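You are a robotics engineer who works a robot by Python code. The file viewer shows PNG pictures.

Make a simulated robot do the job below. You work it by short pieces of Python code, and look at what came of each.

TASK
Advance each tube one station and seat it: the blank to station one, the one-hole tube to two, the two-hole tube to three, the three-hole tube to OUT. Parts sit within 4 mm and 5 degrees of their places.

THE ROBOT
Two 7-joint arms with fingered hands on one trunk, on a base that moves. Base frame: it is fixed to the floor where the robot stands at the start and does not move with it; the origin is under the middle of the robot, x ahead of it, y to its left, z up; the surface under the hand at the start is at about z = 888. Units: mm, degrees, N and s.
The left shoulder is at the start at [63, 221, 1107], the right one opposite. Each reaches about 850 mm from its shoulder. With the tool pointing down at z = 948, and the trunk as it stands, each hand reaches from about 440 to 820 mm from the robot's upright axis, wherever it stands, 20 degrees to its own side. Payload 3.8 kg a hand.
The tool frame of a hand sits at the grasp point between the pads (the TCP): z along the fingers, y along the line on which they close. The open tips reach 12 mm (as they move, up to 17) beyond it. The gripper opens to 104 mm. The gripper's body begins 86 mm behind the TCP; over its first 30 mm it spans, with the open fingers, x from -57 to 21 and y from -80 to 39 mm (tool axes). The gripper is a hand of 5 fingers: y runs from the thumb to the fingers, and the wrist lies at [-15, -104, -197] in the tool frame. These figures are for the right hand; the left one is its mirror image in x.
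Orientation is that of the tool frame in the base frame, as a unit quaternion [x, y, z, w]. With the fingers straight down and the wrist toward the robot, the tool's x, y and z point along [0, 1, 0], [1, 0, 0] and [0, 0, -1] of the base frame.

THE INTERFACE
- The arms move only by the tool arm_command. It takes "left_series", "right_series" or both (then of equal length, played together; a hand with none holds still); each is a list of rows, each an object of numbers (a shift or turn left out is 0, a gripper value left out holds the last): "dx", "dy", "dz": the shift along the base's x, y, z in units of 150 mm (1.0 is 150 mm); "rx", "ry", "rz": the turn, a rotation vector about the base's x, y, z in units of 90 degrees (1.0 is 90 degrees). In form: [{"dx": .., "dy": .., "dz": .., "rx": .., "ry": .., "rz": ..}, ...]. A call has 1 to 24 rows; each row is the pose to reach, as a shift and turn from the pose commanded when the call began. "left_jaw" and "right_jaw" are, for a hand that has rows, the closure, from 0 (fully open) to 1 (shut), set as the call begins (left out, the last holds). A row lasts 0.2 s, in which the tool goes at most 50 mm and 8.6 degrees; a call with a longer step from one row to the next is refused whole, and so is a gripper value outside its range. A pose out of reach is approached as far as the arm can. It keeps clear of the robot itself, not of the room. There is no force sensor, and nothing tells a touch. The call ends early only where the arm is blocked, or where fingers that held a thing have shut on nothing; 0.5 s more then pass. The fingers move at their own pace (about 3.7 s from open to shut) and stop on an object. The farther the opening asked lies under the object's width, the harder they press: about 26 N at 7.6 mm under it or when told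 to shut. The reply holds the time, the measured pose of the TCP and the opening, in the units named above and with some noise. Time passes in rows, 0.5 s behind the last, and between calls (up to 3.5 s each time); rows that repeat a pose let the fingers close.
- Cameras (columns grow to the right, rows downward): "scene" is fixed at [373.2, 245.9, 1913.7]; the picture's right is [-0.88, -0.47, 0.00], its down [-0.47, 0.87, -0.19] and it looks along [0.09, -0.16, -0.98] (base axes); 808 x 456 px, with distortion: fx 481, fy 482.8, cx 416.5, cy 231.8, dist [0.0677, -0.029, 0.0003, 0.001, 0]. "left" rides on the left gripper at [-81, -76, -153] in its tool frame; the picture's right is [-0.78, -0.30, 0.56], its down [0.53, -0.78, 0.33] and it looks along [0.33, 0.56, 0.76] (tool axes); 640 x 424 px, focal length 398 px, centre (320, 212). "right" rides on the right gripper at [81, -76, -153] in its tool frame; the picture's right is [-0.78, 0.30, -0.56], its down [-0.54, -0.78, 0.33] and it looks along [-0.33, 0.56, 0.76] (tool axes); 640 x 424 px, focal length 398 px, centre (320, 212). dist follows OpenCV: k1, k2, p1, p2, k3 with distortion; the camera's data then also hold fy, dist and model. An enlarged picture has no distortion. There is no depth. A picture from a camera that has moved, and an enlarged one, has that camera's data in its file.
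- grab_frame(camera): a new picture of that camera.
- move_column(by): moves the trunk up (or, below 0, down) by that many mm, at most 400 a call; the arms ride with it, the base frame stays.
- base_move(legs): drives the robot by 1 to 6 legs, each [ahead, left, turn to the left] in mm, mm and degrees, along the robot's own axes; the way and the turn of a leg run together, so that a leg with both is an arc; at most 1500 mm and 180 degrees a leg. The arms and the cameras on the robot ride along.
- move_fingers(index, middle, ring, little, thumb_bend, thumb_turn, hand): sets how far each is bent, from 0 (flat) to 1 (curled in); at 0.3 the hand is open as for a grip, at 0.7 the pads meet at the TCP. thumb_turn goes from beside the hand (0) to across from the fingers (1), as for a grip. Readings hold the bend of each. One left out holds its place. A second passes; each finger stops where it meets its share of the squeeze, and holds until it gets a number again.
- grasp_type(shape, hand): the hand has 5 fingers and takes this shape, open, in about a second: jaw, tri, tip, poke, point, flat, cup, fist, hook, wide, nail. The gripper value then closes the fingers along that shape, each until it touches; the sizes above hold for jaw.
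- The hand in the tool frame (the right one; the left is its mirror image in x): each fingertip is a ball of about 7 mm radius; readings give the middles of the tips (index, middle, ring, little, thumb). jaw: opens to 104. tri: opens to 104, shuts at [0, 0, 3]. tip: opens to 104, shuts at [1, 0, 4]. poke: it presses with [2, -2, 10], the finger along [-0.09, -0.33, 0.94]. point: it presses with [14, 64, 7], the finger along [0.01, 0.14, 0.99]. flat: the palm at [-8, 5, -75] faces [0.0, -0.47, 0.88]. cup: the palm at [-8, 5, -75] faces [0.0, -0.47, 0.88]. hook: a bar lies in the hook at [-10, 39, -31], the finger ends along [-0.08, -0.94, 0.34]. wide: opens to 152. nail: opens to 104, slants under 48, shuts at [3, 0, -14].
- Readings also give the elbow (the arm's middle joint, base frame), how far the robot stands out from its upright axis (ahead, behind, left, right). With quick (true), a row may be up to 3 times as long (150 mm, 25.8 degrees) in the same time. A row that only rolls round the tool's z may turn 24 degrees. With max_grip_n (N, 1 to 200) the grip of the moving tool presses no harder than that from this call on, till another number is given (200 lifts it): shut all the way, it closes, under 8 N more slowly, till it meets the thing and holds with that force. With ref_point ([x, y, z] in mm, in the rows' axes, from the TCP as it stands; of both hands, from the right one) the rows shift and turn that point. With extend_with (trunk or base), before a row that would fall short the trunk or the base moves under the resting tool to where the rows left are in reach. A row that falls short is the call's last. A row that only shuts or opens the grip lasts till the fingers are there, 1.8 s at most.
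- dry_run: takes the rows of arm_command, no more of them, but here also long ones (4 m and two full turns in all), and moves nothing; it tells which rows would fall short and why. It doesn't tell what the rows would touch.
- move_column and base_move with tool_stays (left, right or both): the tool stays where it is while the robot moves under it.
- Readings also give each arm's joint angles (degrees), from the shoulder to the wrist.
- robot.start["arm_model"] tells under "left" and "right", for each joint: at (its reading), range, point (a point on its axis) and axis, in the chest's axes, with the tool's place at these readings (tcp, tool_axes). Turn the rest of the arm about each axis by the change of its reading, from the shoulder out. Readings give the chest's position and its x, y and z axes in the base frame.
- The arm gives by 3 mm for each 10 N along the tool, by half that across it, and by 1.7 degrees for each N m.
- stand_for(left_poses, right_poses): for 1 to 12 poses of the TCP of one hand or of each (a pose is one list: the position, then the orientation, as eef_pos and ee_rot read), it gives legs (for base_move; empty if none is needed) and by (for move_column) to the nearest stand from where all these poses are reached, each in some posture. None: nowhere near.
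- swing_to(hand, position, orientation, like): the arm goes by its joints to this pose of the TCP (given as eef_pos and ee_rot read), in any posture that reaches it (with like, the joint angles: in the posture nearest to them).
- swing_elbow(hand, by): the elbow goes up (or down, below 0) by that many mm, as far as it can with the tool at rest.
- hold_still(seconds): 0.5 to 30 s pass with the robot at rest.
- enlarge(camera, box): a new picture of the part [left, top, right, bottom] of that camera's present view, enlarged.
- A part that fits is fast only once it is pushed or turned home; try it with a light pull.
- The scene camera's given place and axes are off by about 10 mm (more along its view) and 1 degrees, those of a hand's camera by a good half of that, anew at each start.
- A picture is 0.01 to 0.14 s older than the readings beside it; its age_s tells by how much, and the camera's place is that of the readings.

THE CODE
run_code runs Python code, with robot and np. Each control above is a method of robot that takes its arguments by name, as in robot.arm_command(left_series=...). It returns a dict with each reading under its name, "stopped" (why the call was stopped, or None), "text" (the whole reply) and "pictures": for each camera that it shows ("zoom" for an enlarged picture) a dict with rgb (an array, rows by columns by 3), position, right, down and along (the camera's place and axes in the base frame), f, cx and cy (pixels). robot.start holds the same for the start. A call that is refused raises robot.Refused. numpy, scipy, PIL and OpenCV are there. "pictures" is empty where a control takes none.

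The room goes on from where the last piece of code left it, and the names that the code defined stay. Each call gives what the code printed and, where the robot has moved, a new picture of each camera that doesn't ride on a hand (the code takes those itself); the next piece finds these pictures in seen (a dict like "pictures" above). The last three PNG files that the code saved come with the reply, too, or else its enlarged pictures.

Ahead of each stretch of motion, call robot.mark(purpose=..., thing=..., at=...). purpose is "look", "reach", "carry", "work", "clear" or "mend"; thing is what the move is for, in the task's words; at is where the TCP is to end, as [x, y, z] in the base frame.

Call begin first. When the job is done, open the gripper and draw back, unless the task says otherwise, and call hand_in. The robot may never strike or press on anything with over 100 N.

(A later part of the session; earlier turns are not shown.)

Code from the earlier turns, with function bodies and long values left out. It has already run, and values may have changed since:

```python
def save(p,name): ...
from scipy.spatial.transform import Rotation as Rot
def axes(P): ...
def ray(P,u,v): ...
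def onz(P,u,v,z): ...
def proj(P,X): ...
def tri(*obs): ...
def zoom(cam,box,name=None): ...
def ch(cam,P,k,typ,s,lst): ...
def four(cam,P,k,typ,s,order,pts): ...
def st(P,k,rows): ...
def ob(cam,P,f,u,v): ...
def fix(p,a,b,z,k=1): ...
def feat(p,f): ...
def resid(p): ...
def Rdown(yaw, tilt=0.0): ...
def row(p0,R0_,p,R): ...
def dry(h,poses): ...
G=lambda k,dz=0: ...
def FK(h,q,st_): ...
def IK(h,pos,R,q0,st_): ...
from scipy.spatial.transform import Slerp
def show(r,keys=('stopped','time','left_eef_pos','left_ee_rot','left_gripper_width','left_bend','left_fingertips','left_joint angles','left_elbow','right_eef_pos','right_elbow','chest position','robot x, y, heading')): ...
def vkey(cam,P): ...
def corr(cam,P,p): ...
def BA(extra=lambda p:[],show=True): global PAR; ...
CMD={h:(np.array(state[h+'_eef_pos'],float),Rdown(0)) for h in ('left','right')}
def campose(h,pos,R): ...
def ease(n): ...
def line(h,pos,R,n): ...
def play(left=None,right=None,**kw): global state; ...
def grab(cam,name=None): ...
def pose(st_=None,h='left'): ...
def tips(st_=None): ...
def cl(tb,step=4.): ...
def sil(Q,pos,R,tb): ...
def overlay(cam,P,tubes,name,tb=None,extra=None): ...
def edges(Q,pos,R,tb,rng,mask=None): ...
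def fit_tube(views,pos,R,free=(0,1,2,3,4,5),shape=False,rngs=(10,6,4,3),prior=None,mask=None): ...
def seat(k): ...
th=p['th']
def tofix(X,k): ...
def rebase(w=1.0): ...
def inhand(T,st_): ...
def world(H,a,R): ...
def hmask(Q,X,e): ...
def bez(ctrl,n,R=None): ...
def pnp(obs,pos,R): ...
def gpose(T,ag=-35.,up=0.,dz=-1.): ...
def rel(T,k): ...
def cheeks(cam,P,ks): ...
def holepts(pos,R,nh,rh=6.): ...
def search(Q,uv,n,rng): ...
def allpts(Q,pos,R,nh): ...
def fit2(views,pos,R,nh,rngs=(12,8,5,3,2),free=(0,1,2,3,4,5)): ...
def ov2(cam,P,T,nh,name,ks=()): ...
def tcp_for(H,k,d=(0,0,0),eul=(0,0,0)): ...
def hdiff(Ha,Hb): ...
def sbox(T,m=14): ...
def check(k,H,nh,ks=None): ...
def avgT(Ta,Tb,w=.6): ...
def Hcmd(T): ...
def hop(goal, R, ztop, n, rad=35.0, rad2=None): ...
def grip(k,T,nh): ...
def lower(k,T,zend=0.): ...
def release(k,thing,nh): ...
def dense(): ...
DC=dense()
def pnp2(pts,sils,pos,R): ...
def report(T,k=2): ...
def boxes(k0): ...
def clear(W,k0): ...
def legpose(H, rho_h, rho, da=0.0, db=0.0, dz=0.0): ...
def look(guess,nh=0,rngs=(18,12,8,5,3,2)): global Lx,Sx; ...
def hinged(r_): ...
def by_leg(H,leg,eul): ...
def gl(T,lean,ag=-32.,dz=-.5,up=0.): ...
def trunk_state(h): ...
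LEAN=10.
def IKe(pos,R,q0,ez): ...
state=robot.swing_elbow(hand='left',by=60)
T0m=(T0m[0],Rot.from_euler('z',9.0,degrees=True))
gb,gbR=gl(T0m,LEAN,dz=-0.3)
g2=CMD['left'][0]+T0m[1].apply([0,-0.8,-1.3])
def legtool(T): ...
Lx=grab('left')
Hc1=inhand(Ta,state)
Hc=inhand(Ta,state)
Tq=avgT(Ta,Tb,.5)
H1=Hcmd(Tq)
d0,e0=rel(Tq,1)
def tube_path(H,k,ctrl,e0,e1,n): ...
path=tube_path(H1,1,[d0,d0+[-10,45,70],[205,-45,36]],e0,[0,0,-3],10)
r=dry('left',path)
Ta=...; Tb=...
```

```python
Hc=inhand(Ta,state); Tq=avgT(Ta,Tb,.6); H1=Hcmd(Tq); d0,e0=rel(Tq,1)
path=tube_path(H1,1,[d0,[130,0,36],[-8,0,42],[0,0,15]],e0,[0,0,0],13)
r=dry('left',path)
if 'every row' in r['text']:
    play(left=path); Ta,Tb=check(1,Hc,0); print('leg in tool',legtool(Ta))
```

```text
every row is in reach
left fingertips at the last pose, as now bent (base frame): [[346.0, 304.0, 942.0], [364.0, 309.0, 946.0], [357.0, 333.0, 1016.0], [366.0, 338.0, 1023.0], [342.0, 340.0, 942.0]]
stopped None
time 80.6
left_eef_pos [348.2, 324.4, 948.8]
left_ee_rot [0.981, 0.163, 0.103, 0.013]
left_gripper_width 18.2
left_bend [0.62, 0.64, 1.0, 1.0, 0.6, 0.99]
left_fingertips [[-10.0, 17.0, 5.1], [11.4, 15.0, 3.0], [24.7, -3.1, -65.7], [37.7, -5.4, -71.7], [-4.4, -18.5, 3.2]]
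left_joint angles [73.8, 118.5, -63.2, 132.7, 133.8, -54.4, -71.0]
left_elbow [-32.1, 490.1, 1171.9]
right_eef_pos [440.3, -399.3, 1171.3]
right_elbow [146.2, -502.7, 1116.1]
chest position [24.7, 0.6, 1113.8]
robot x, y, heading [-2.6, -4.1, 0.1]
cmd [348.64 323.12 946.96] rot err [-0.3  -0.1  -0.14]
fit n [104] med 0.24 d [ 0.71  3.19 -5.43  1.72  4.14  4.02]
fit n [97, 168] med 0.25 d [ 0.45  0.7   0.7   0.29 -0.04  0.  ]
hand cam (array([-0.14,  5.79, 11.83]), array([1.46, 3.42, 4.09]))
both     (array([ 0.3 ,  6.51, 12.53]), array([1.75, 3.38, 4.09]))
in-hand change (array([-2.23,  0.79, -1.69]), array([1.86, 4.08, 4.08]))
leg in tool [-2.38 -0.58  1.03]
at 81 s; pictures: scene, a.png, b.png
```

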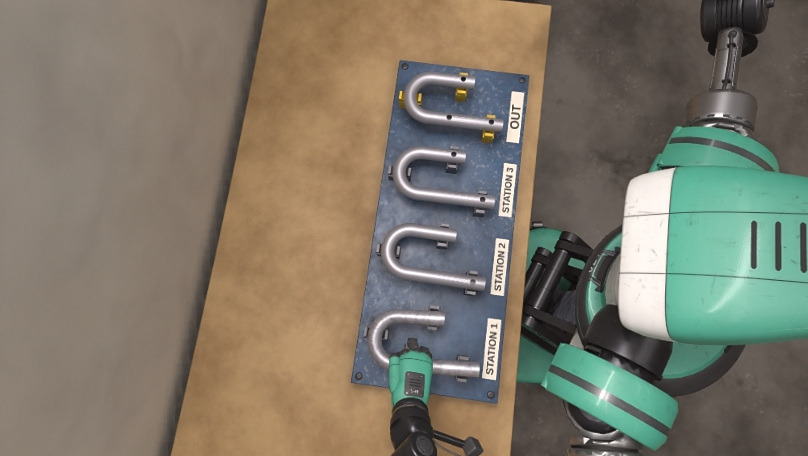

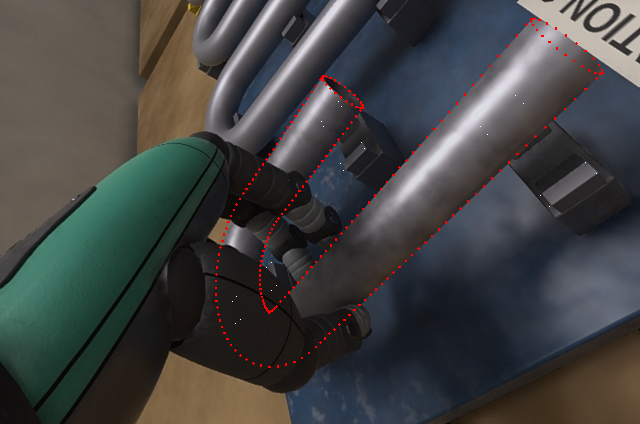

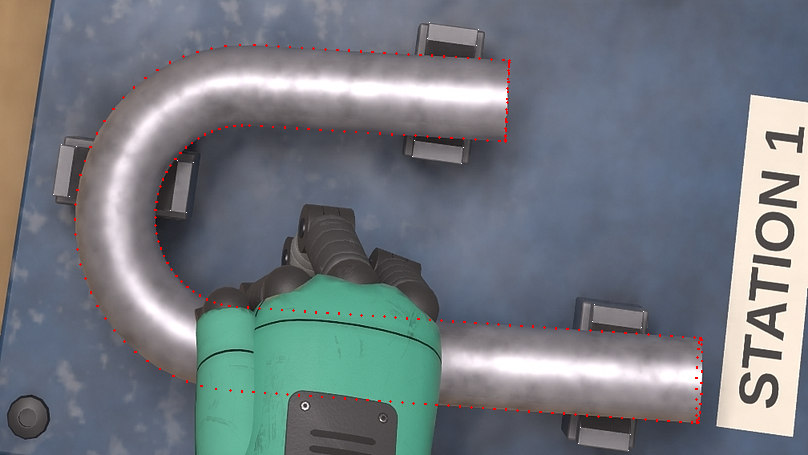

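```python
Ta,Tb=check(1,inhand(Ta,state),0); Hc=inhand(Ta,state); d_,e_=rel(Tb,1)
if np.abs(e_).max()<9:
    lower(1,avgT(Ta,Tb,.8),-0.3)
    Ta,Tb=check(1,Hc,0); d_,e_=rel(Tb,1)
    if state['stopped'] is None and np.abs(d_).max()<4 and np.abs(e_).max()<3.5:
        robot.mark(purpose='clear',thing='blank',at=[float(v) for v in CMD['left'][0]])
        play(left=[CMD['left']],left_jaw=0.45)
```

```text
fit n [105] med 0.24 d [ 0.01 -0.01 -0.02 -0.02 -0.01  0.01]
fit n [99, 167] med 0.25 d [ 0.44  0.73  0.7   0.28 -0.02 -0.  ]
hand cam (array([-0.13,  5.78, 11.82]), array([1.44, 3.41, 4.1 ]))
both     (array([ 0.31,  6.52, 12.51]), array([1.72, 3.39, 4.09]))
in-hand change (array([ 0.  , -0.02, -0.04]), array([-0.02, -0.01,  0.01]))
stopped None
time 81.9
left_eef_pos [350.8, 317.9, 933.4]
left_ee_rot [0.982, 0.131, 0.134, 0.022]
left_gripper_width 18.5
left_bend [0.62, 0.64, 1.0, 1.0, 0.6, 1.0]
left_fingertips [[-9.4, 16.2, 3.7], [12.2, 15.3, 3.0], [24.7, -3.1, -65.7], [37.7, -5.4, -71.7], [-2.5, -19.1, 2.9]]
left_joint angles [74.7, 117.8, -67.7, 132.9, 133.8, -51.3, -78.5]
left_elbow [-33.3, 492.6, 1164.6]
right_eef_pos [439.7, -400.0, 1170.9]
right_elbow [146.2, -502.7, 1116.1]
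chest position [24.4, 0.1, 1113.9]
robot x, y, heading [-2.6, -4.1, 0.1]
cmd [352.58 320.23 931.26] rot err [-0.16 -0.    0.21]
fit n [101] med 0.21 d [ 2.92 -0.53  1.12  0.16 -0.23 -1.94]
fit n [98, 148] med 0.27 d [ 0.5   1.31  0.92  0.46  0.23 -0.01]
hand cam (array([ 0.32, -3.83,  0.46]), array([ 0.1 , -0.19, -1.57]))
both     (array([ 0.84, -2.53,  1.39]), array([ 0.56,  0.04, -1.58]))
in-hand change (array([4.46, 0.53, 1.13]), array([ 0.16, -0.23, -1.94]))
stopped None
time 83.8
left_eef_pos [352.5, 318.4, 931.5]
left_ee_rot [0.982, 0.128, 0.133, 0.023]
left_gripper_width 57.1
left_bend [0.48, 0.48, 0.95, 0.96, 0.48, 1.0]
left_fingertips [[-7.7, 36.2, 4.2], [8.2, 35.9, 4.2], [25.3, -7.1, -55.9], [37.3, -8.1, -62.7], [-0.5, -36.3, 3.7]]
left_joint angles [74.7, 117.5, -67.9, 132.8, 133.8, -51.3, -78.8]
left_elbow [-31.6, 493.2, 1168.3]
right_eef_pos [439.6, -399.8, 1171.0]
right_elbow [146.2, -502.7, 1116.1]
chest position [24.4, 0.3, 1113.8]
robot x, y, heading [-2.6, -4.1, 0.1]
cmd [352.58 320.23 931.26] rot err [-0.24  0.09 -0.15]
at 84 s; pictures: scene, a.png, b.png
```

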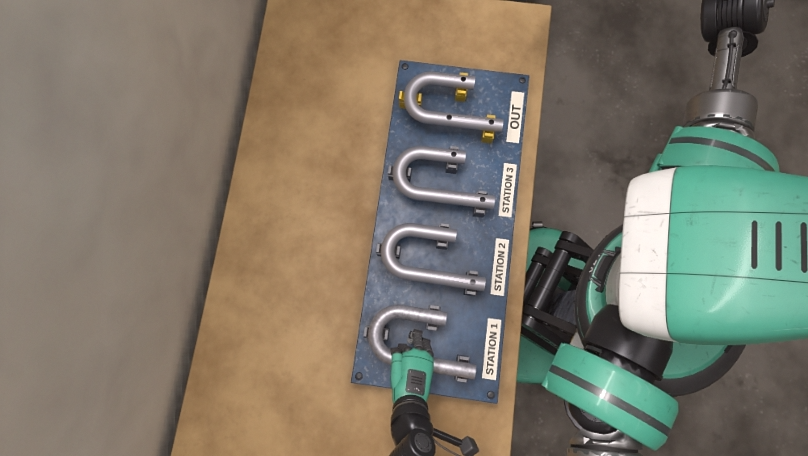

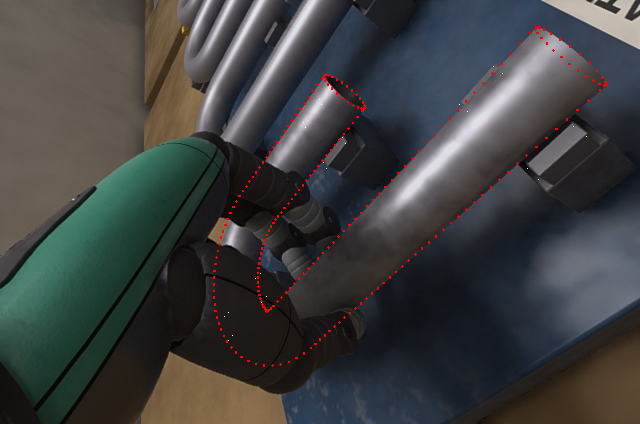

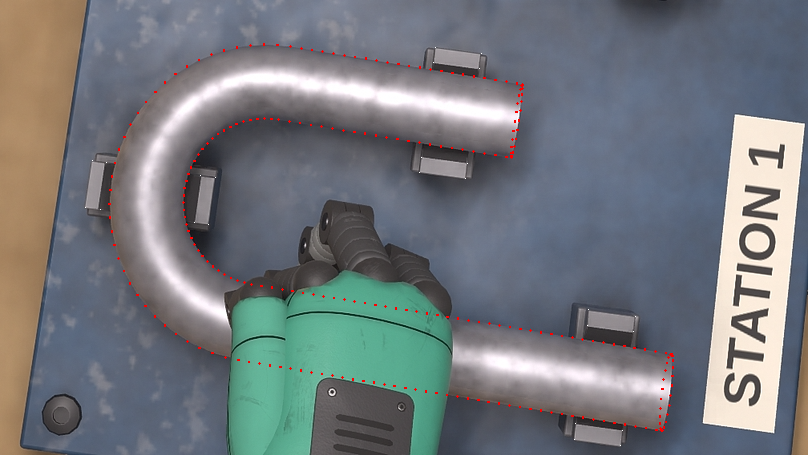

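```python
Lx=grab('left'); Sx=zoom('scene',sbox(seat(1))); Tc=fit2([('left',Lx),('scene',Sx)],*seat(1),0); print('released',rel(Tc,1))
ov2('left',Lx,Tc,0,'a.png',(1,)); ov2('scene',Sx,seat(1),0,'b.png',(1,)); print(tofix(tips(),1))
```

```text
fit n [88, 141] med 0.25 d [ 1.   -2.55  1.76  0.1   0.13 -1.44]
released (array([ 1.  , -2.55,  1.76]), array([ 0.1 ,  0.13, -1.44]))
[[-41.74   5.09  -4.04]
 [-26.4    3.92  -0.  ]
 [-19.73  51.29  58.86]
 [ -9.73  51.89  68.4 ]
 [-26.52  76.26  -7.47]]
at 84 s; pictures: a.png, b.png
```

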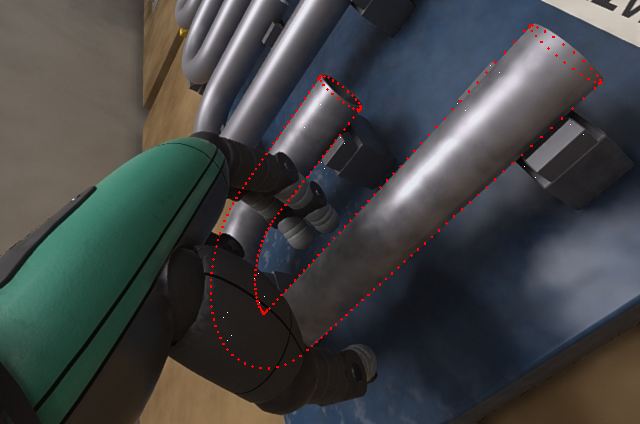

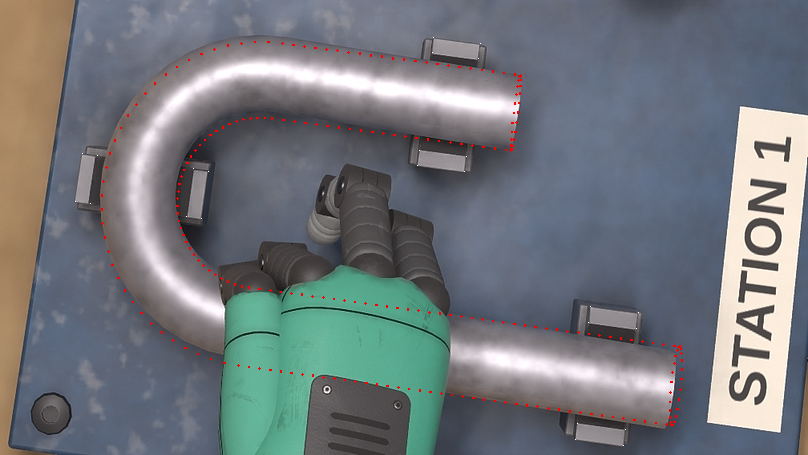

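```python
def flat(k,nh,name=None):
    Sx=zoom('scene',sbox(seat(k))); T=fit2([('scene',Sx)],*seat(k),nh,free=(0,1,5)); print(k,rel(T,k),'max offset',np.linalg.norm(tofix(T[0]+T[1].apply(DC),k)-DC,axis=1).max().round(2))
    if name: ov2('scene',Sx,seat(k),nh,name,(k,))
    return T
Tb=flat(1,0)
Th=fit2([('left',Lx)],*Tc,0); tt=Th[1].inv().apply(tips()-Th[0])[:2]; gap=min(45-t[1]-np.sqrt(21**2-t[2]**2) for t in tt); print(tt,'gap',gap)
ub=seat(1)[1].apply([0,1,0]); tgt=CMD['left'][0]+ub*(gap+1.7)
robot.mark(purpose='work',thing='blank',at=[float(v) for v in tgt])
play(left=line('left',tgt,CMD['left'][1],5))
Tb=flat(1,0,'b.png'); _=grab('left','a.png'); print(tofix(tips(),1))
```

```text
fit n [138] med 0.21 d [ 1.11 -2.53 -1.51]
1 (array([ 1.11, -2.53,  0.  ]), array([ 0.  ,  0.  , -1.51])) max offset 3.95
fit n [106] med 0.04 d [-0.84 -0.53 -0.28 -0.27 -0.33  0.19]
[[-42.07   7.25  -5.36]
 [-26.7    6.41  -1.38]] gap 17.44457660654016
stopped None
time 85.3
left_eef_pos [346.1, 336.0, 931.1]
left_ee_rot [0.982, 0.128, 0.134, 0.023]
left_gripper_width 57.2
left_bend [0.47, 0.48, 0.95, 0.96, 0.48, 1.0]
left_fingertips [[-7.7, 36.2, 4.2], [8.2, 35.9, 4.2], [25.3, -7.1, -55.9], [35.8, -8.1, -60.8], [-0.5, -36.3, 3.7]]
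left_joint angles [75.9, 119.8, -69.9, 131.5, 135.9, -53.2, -82.9]
left_elbow [-42.5, 486.5, 1164.9]
right_eef_pos [439.7, -400.0, 1170.9]
right_elbow [146.2, -502.7, 1116.1]
chest position [24.5, 0.1, 1113.8]
robot x, y, heading [-2.6, -4.1, 0.1]
cmd [345.74 338.12 931.26] rot err [-0.23 -0.02 -0.15]
fit n [153] med 0.24 d [ 1.1  -1.86 -1.23]
1 (array([ 1.1 , -1.86,  0.  ]), array([ 0.  ,  0.  , -1.23])) max offset 3.13
[[-41.42  23.82  -4.45]
 [-26.09  22.65  -0.38]
 [-19.53  70.04  58.48]
 [-10.53  70.59  65.82]
 [-26.2   94.99  -7.88]]
at 85 s; pictures: scene, b.png, a.png
```

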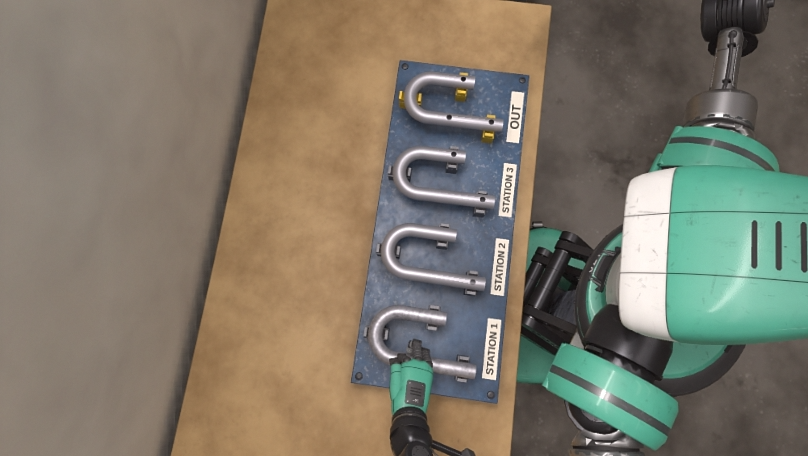

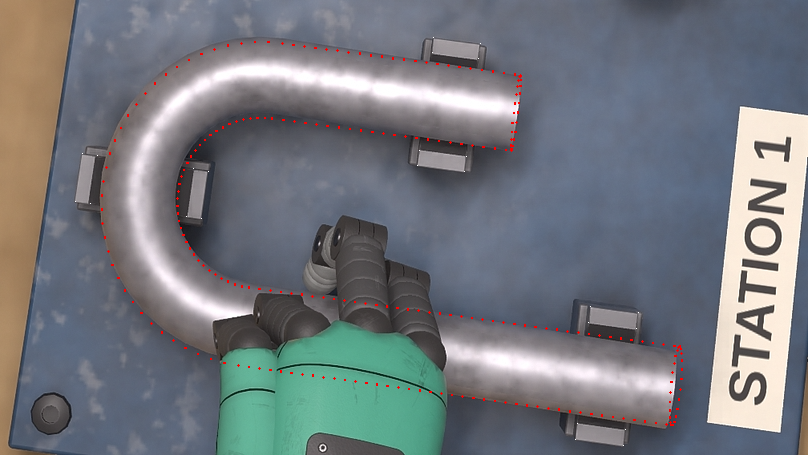

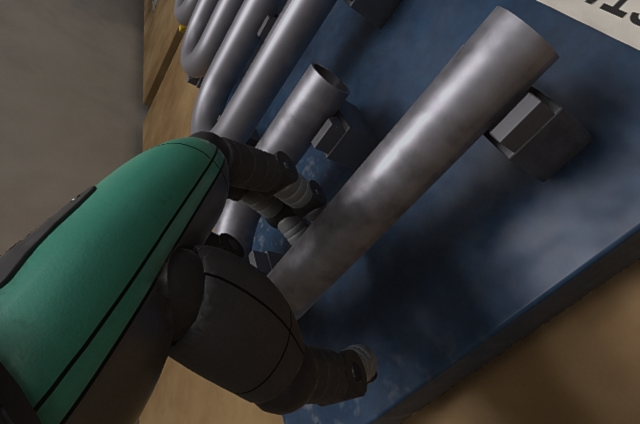

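```python
play(left=line('left',CMD['left'][0]+ub*1.4,CMD['left'][1],2))
Tb=flat(1,0,'b.png')
```

```text
stopped None
time 86.2
left_eef_pos [343.8, 338.3, 930.6]
left_ee_rot [0.982, 0.128, 0.133, 0.023]
left_gripper_width 57.2
left_bend [0.47, 0.48, 0.95, 0.96, 0.48, 1.0]
left_fingertips [[-9.6, 36.6, 3.5], [8.2, 35.9, 4.2], [25.3, -7.1, -55.9], [35.8, -8.1, -60.8], [-0.5, -36.3, 3.7]]
left_joint angles [75.9, 120.0, -70.1, 131.3, 136.0, -53.4, -83.3]
left_elbow [-40.6, 485.4, 1166.9]
right_eef_pos [439.6, -400.0, 1170.9]
right_elbow [146.2, -502.7, 1116.1]
chest position [24.4, 0.1, 1113.8]
robot x, y, heading [-2.6, -4.1, 0.1]
cmd [345.24 339.42 931.26] rot err [-0.24  0.09 -0.15]
fit n [159] med 0.22 d [ 1.3   0.55 -0.28]
1 (array([1.3 , 0.55, 0.  ]), array([ 0.  ,  0.  , -0.28])) max offset 2.02
at 86 s; pictures: scene, b.png
```

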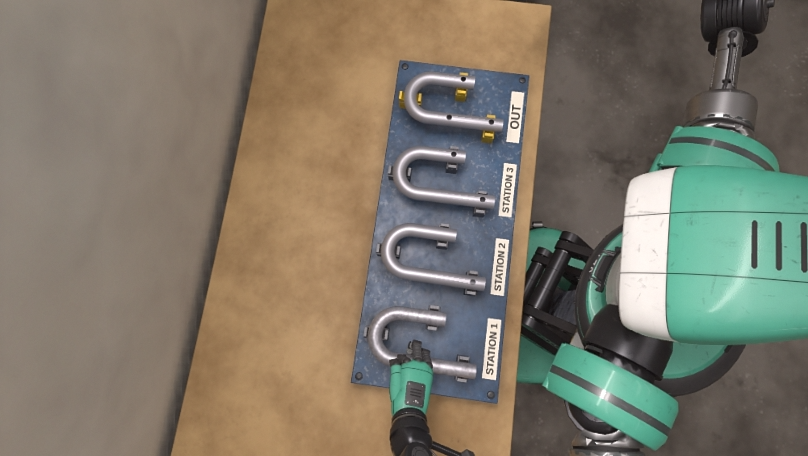

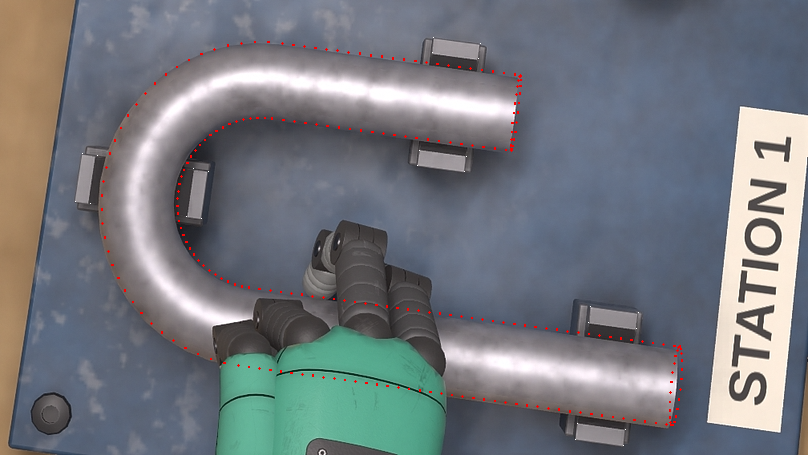

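```python
c0,cR=CMD['left']; end=np.array([440,420,1110.]); eR=Rdown(th-90)
path=[(c0-ub*b_+[0,0,z_],cR) for b_,z_ in ((5,1),(8,8),(9,22),(8,42))]
p1=path[-1][0]; sl=Slerp([0,1],Rot.concatenate([cR,eR]))
for t in (.17,.35,.53,.70,.85,.95,1.): path.append(((1-t)**2*p1+2*t*(1-t)*(p1+[10,10,75])+t*t*end,sl(t)))
r=dry('left',path)
if 'every row' in r['text']:
    robot.mark(purpose='clear',thing='blank',at=[float(v) for v in end])
    play(left=path,left_jaw=0.0)
    for k in (1,2,3,4): flat(k,k-1)
    Lx=grab('left')
    for k in (1,2,3): print(k,rel(fit2([('left',Lx),('scene',zoom('scene',sbox(seat(k))))],*seat(k),k-1,rngs=(6,4,3,2)),k))
    overlay('left',Lx,[seat(k) for k in (1,2,3,4)],'a.png')
    _=zoom('scene',[350,55,560,230],'b.png'); _=zoom('scene',[330,215,550,405],'c.png')
```

```text
every row is in reach
left fingertips at the last pose, as now bent (base frame): [[444.0, 382.0, 1106.0], [461.0, 389.0, 1106.0], [461.0, 435.0, 1166.0], [470.0, 441.0, 1171.0], [427.0, 453.0, 1107.0]]
stopped None
time 88.9
left_eef_pos [439.2, 417.8, 1111.3]
left_ee_rot [0.983, 0.182, 0.001, 0.003]
left_gripper_width 99.8
left_bend [0.3, 0.3, 0.95, 0.96, 0.15, 0.97]
left_fingertips [[-8.8, 58.0, 2.9], [9.3, 59.4, 3.9], [25.0, -6.2, -55.2], [35.8, -8.1, -60.8], [-0.1, -59.9, 1.0]]
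left_joint angles [82.4, 74.0, -30.2, 82.6, 113.7, -110.3, -48.7]
left_elbow [161.4, 498.3, 1096.8]
right_eef_pos [439.6, -399.8, 1171.0]
right_elbow [146.2, -502.7, 1116.1]
chest position [24.4, 0.3, 1113.8]
robot x, y, heading [-2.6, -4.1, 0.1]
cmd [ 440.  420. 1110.] rot err [-0.32 -0.18  0.04]
fit n [186] med 0.24 d [ 1.3   0.54 -0.28]
1 (array([1.3 , 0.54, 0.  ]), array([ 0.  ,  0.  , -0.28])) max offset 2.03
fit n [211] med 0.25 d [ 0.51 -1.27 -0.8 ]
2 (array([ 0.51, -1.27,  0.  ]), array([ 0. ,  0. , -0.8])) max offset 2.0
fit n [234] med 0.25 d [0.02 0.1  0.42]
3 (array([0.02, 0.1 , 0.  ]), array([0.  , 0.  , 0.42])) max offset 1.12
fit n [250] med 0.25 d [ 0.01 -0.23  0.25]
4 (array([ 0.01, -0.23,  0.  ]), array([0.  , 0.  , 0.25])) max offset 0.94
fit n [133, 191] med 0.26 d [ 1.25  0.45  0.93  0.08  0.45 -0.26]
1 (array([1.25, 0.45, 0.93]), array([ 0.08,  0.45, -0.26]))
fit n [149, 213] med 0.25 d [ 0.5  -1.21  0.84  0.53  0.12 -0.86]
2 (array([ 0.5 , -1.21,  0.84]), array([ 0.53,  0.13, -0.86]))
fit n [56, 236] med 0.25 d [ 0.03  0.21  0.41  0.52 -0.17  0.42]
3 (array([0.03, 0.21, 0.41]), array([ 0.52, -0.17,  0.42]))
at 89 s; pictures: scene, a.png, b.png, c.png
```

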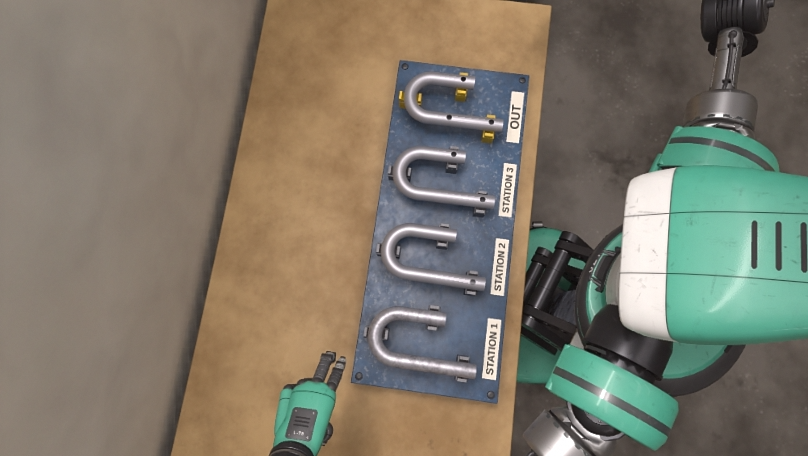

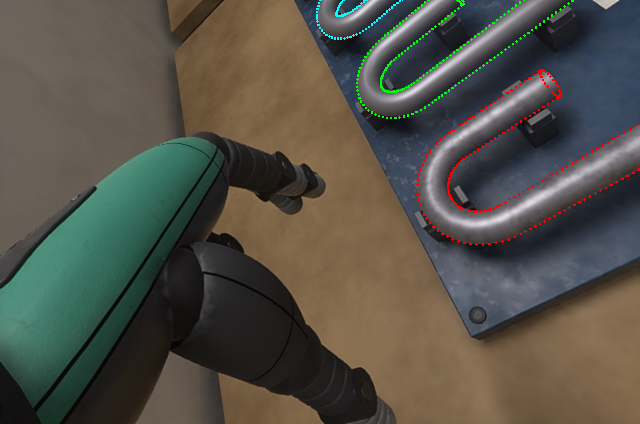

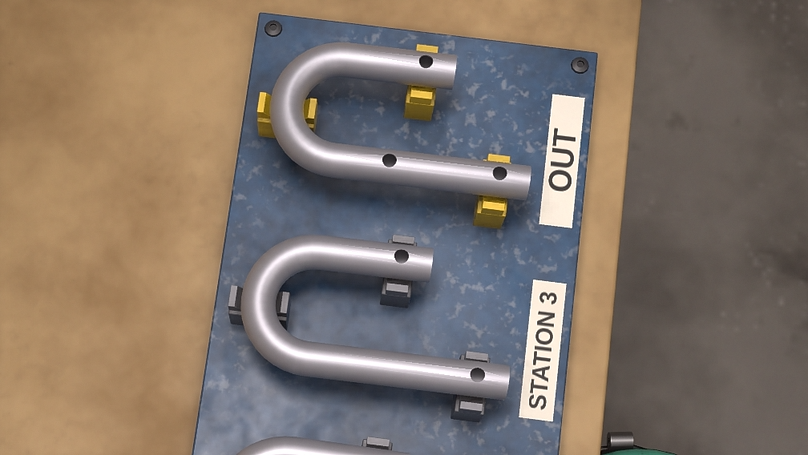

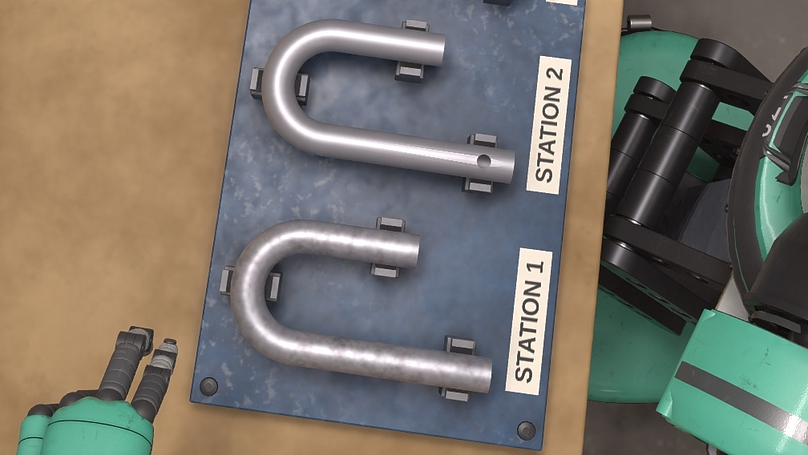

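Request:
hand_in()

```text
Handed in.
```

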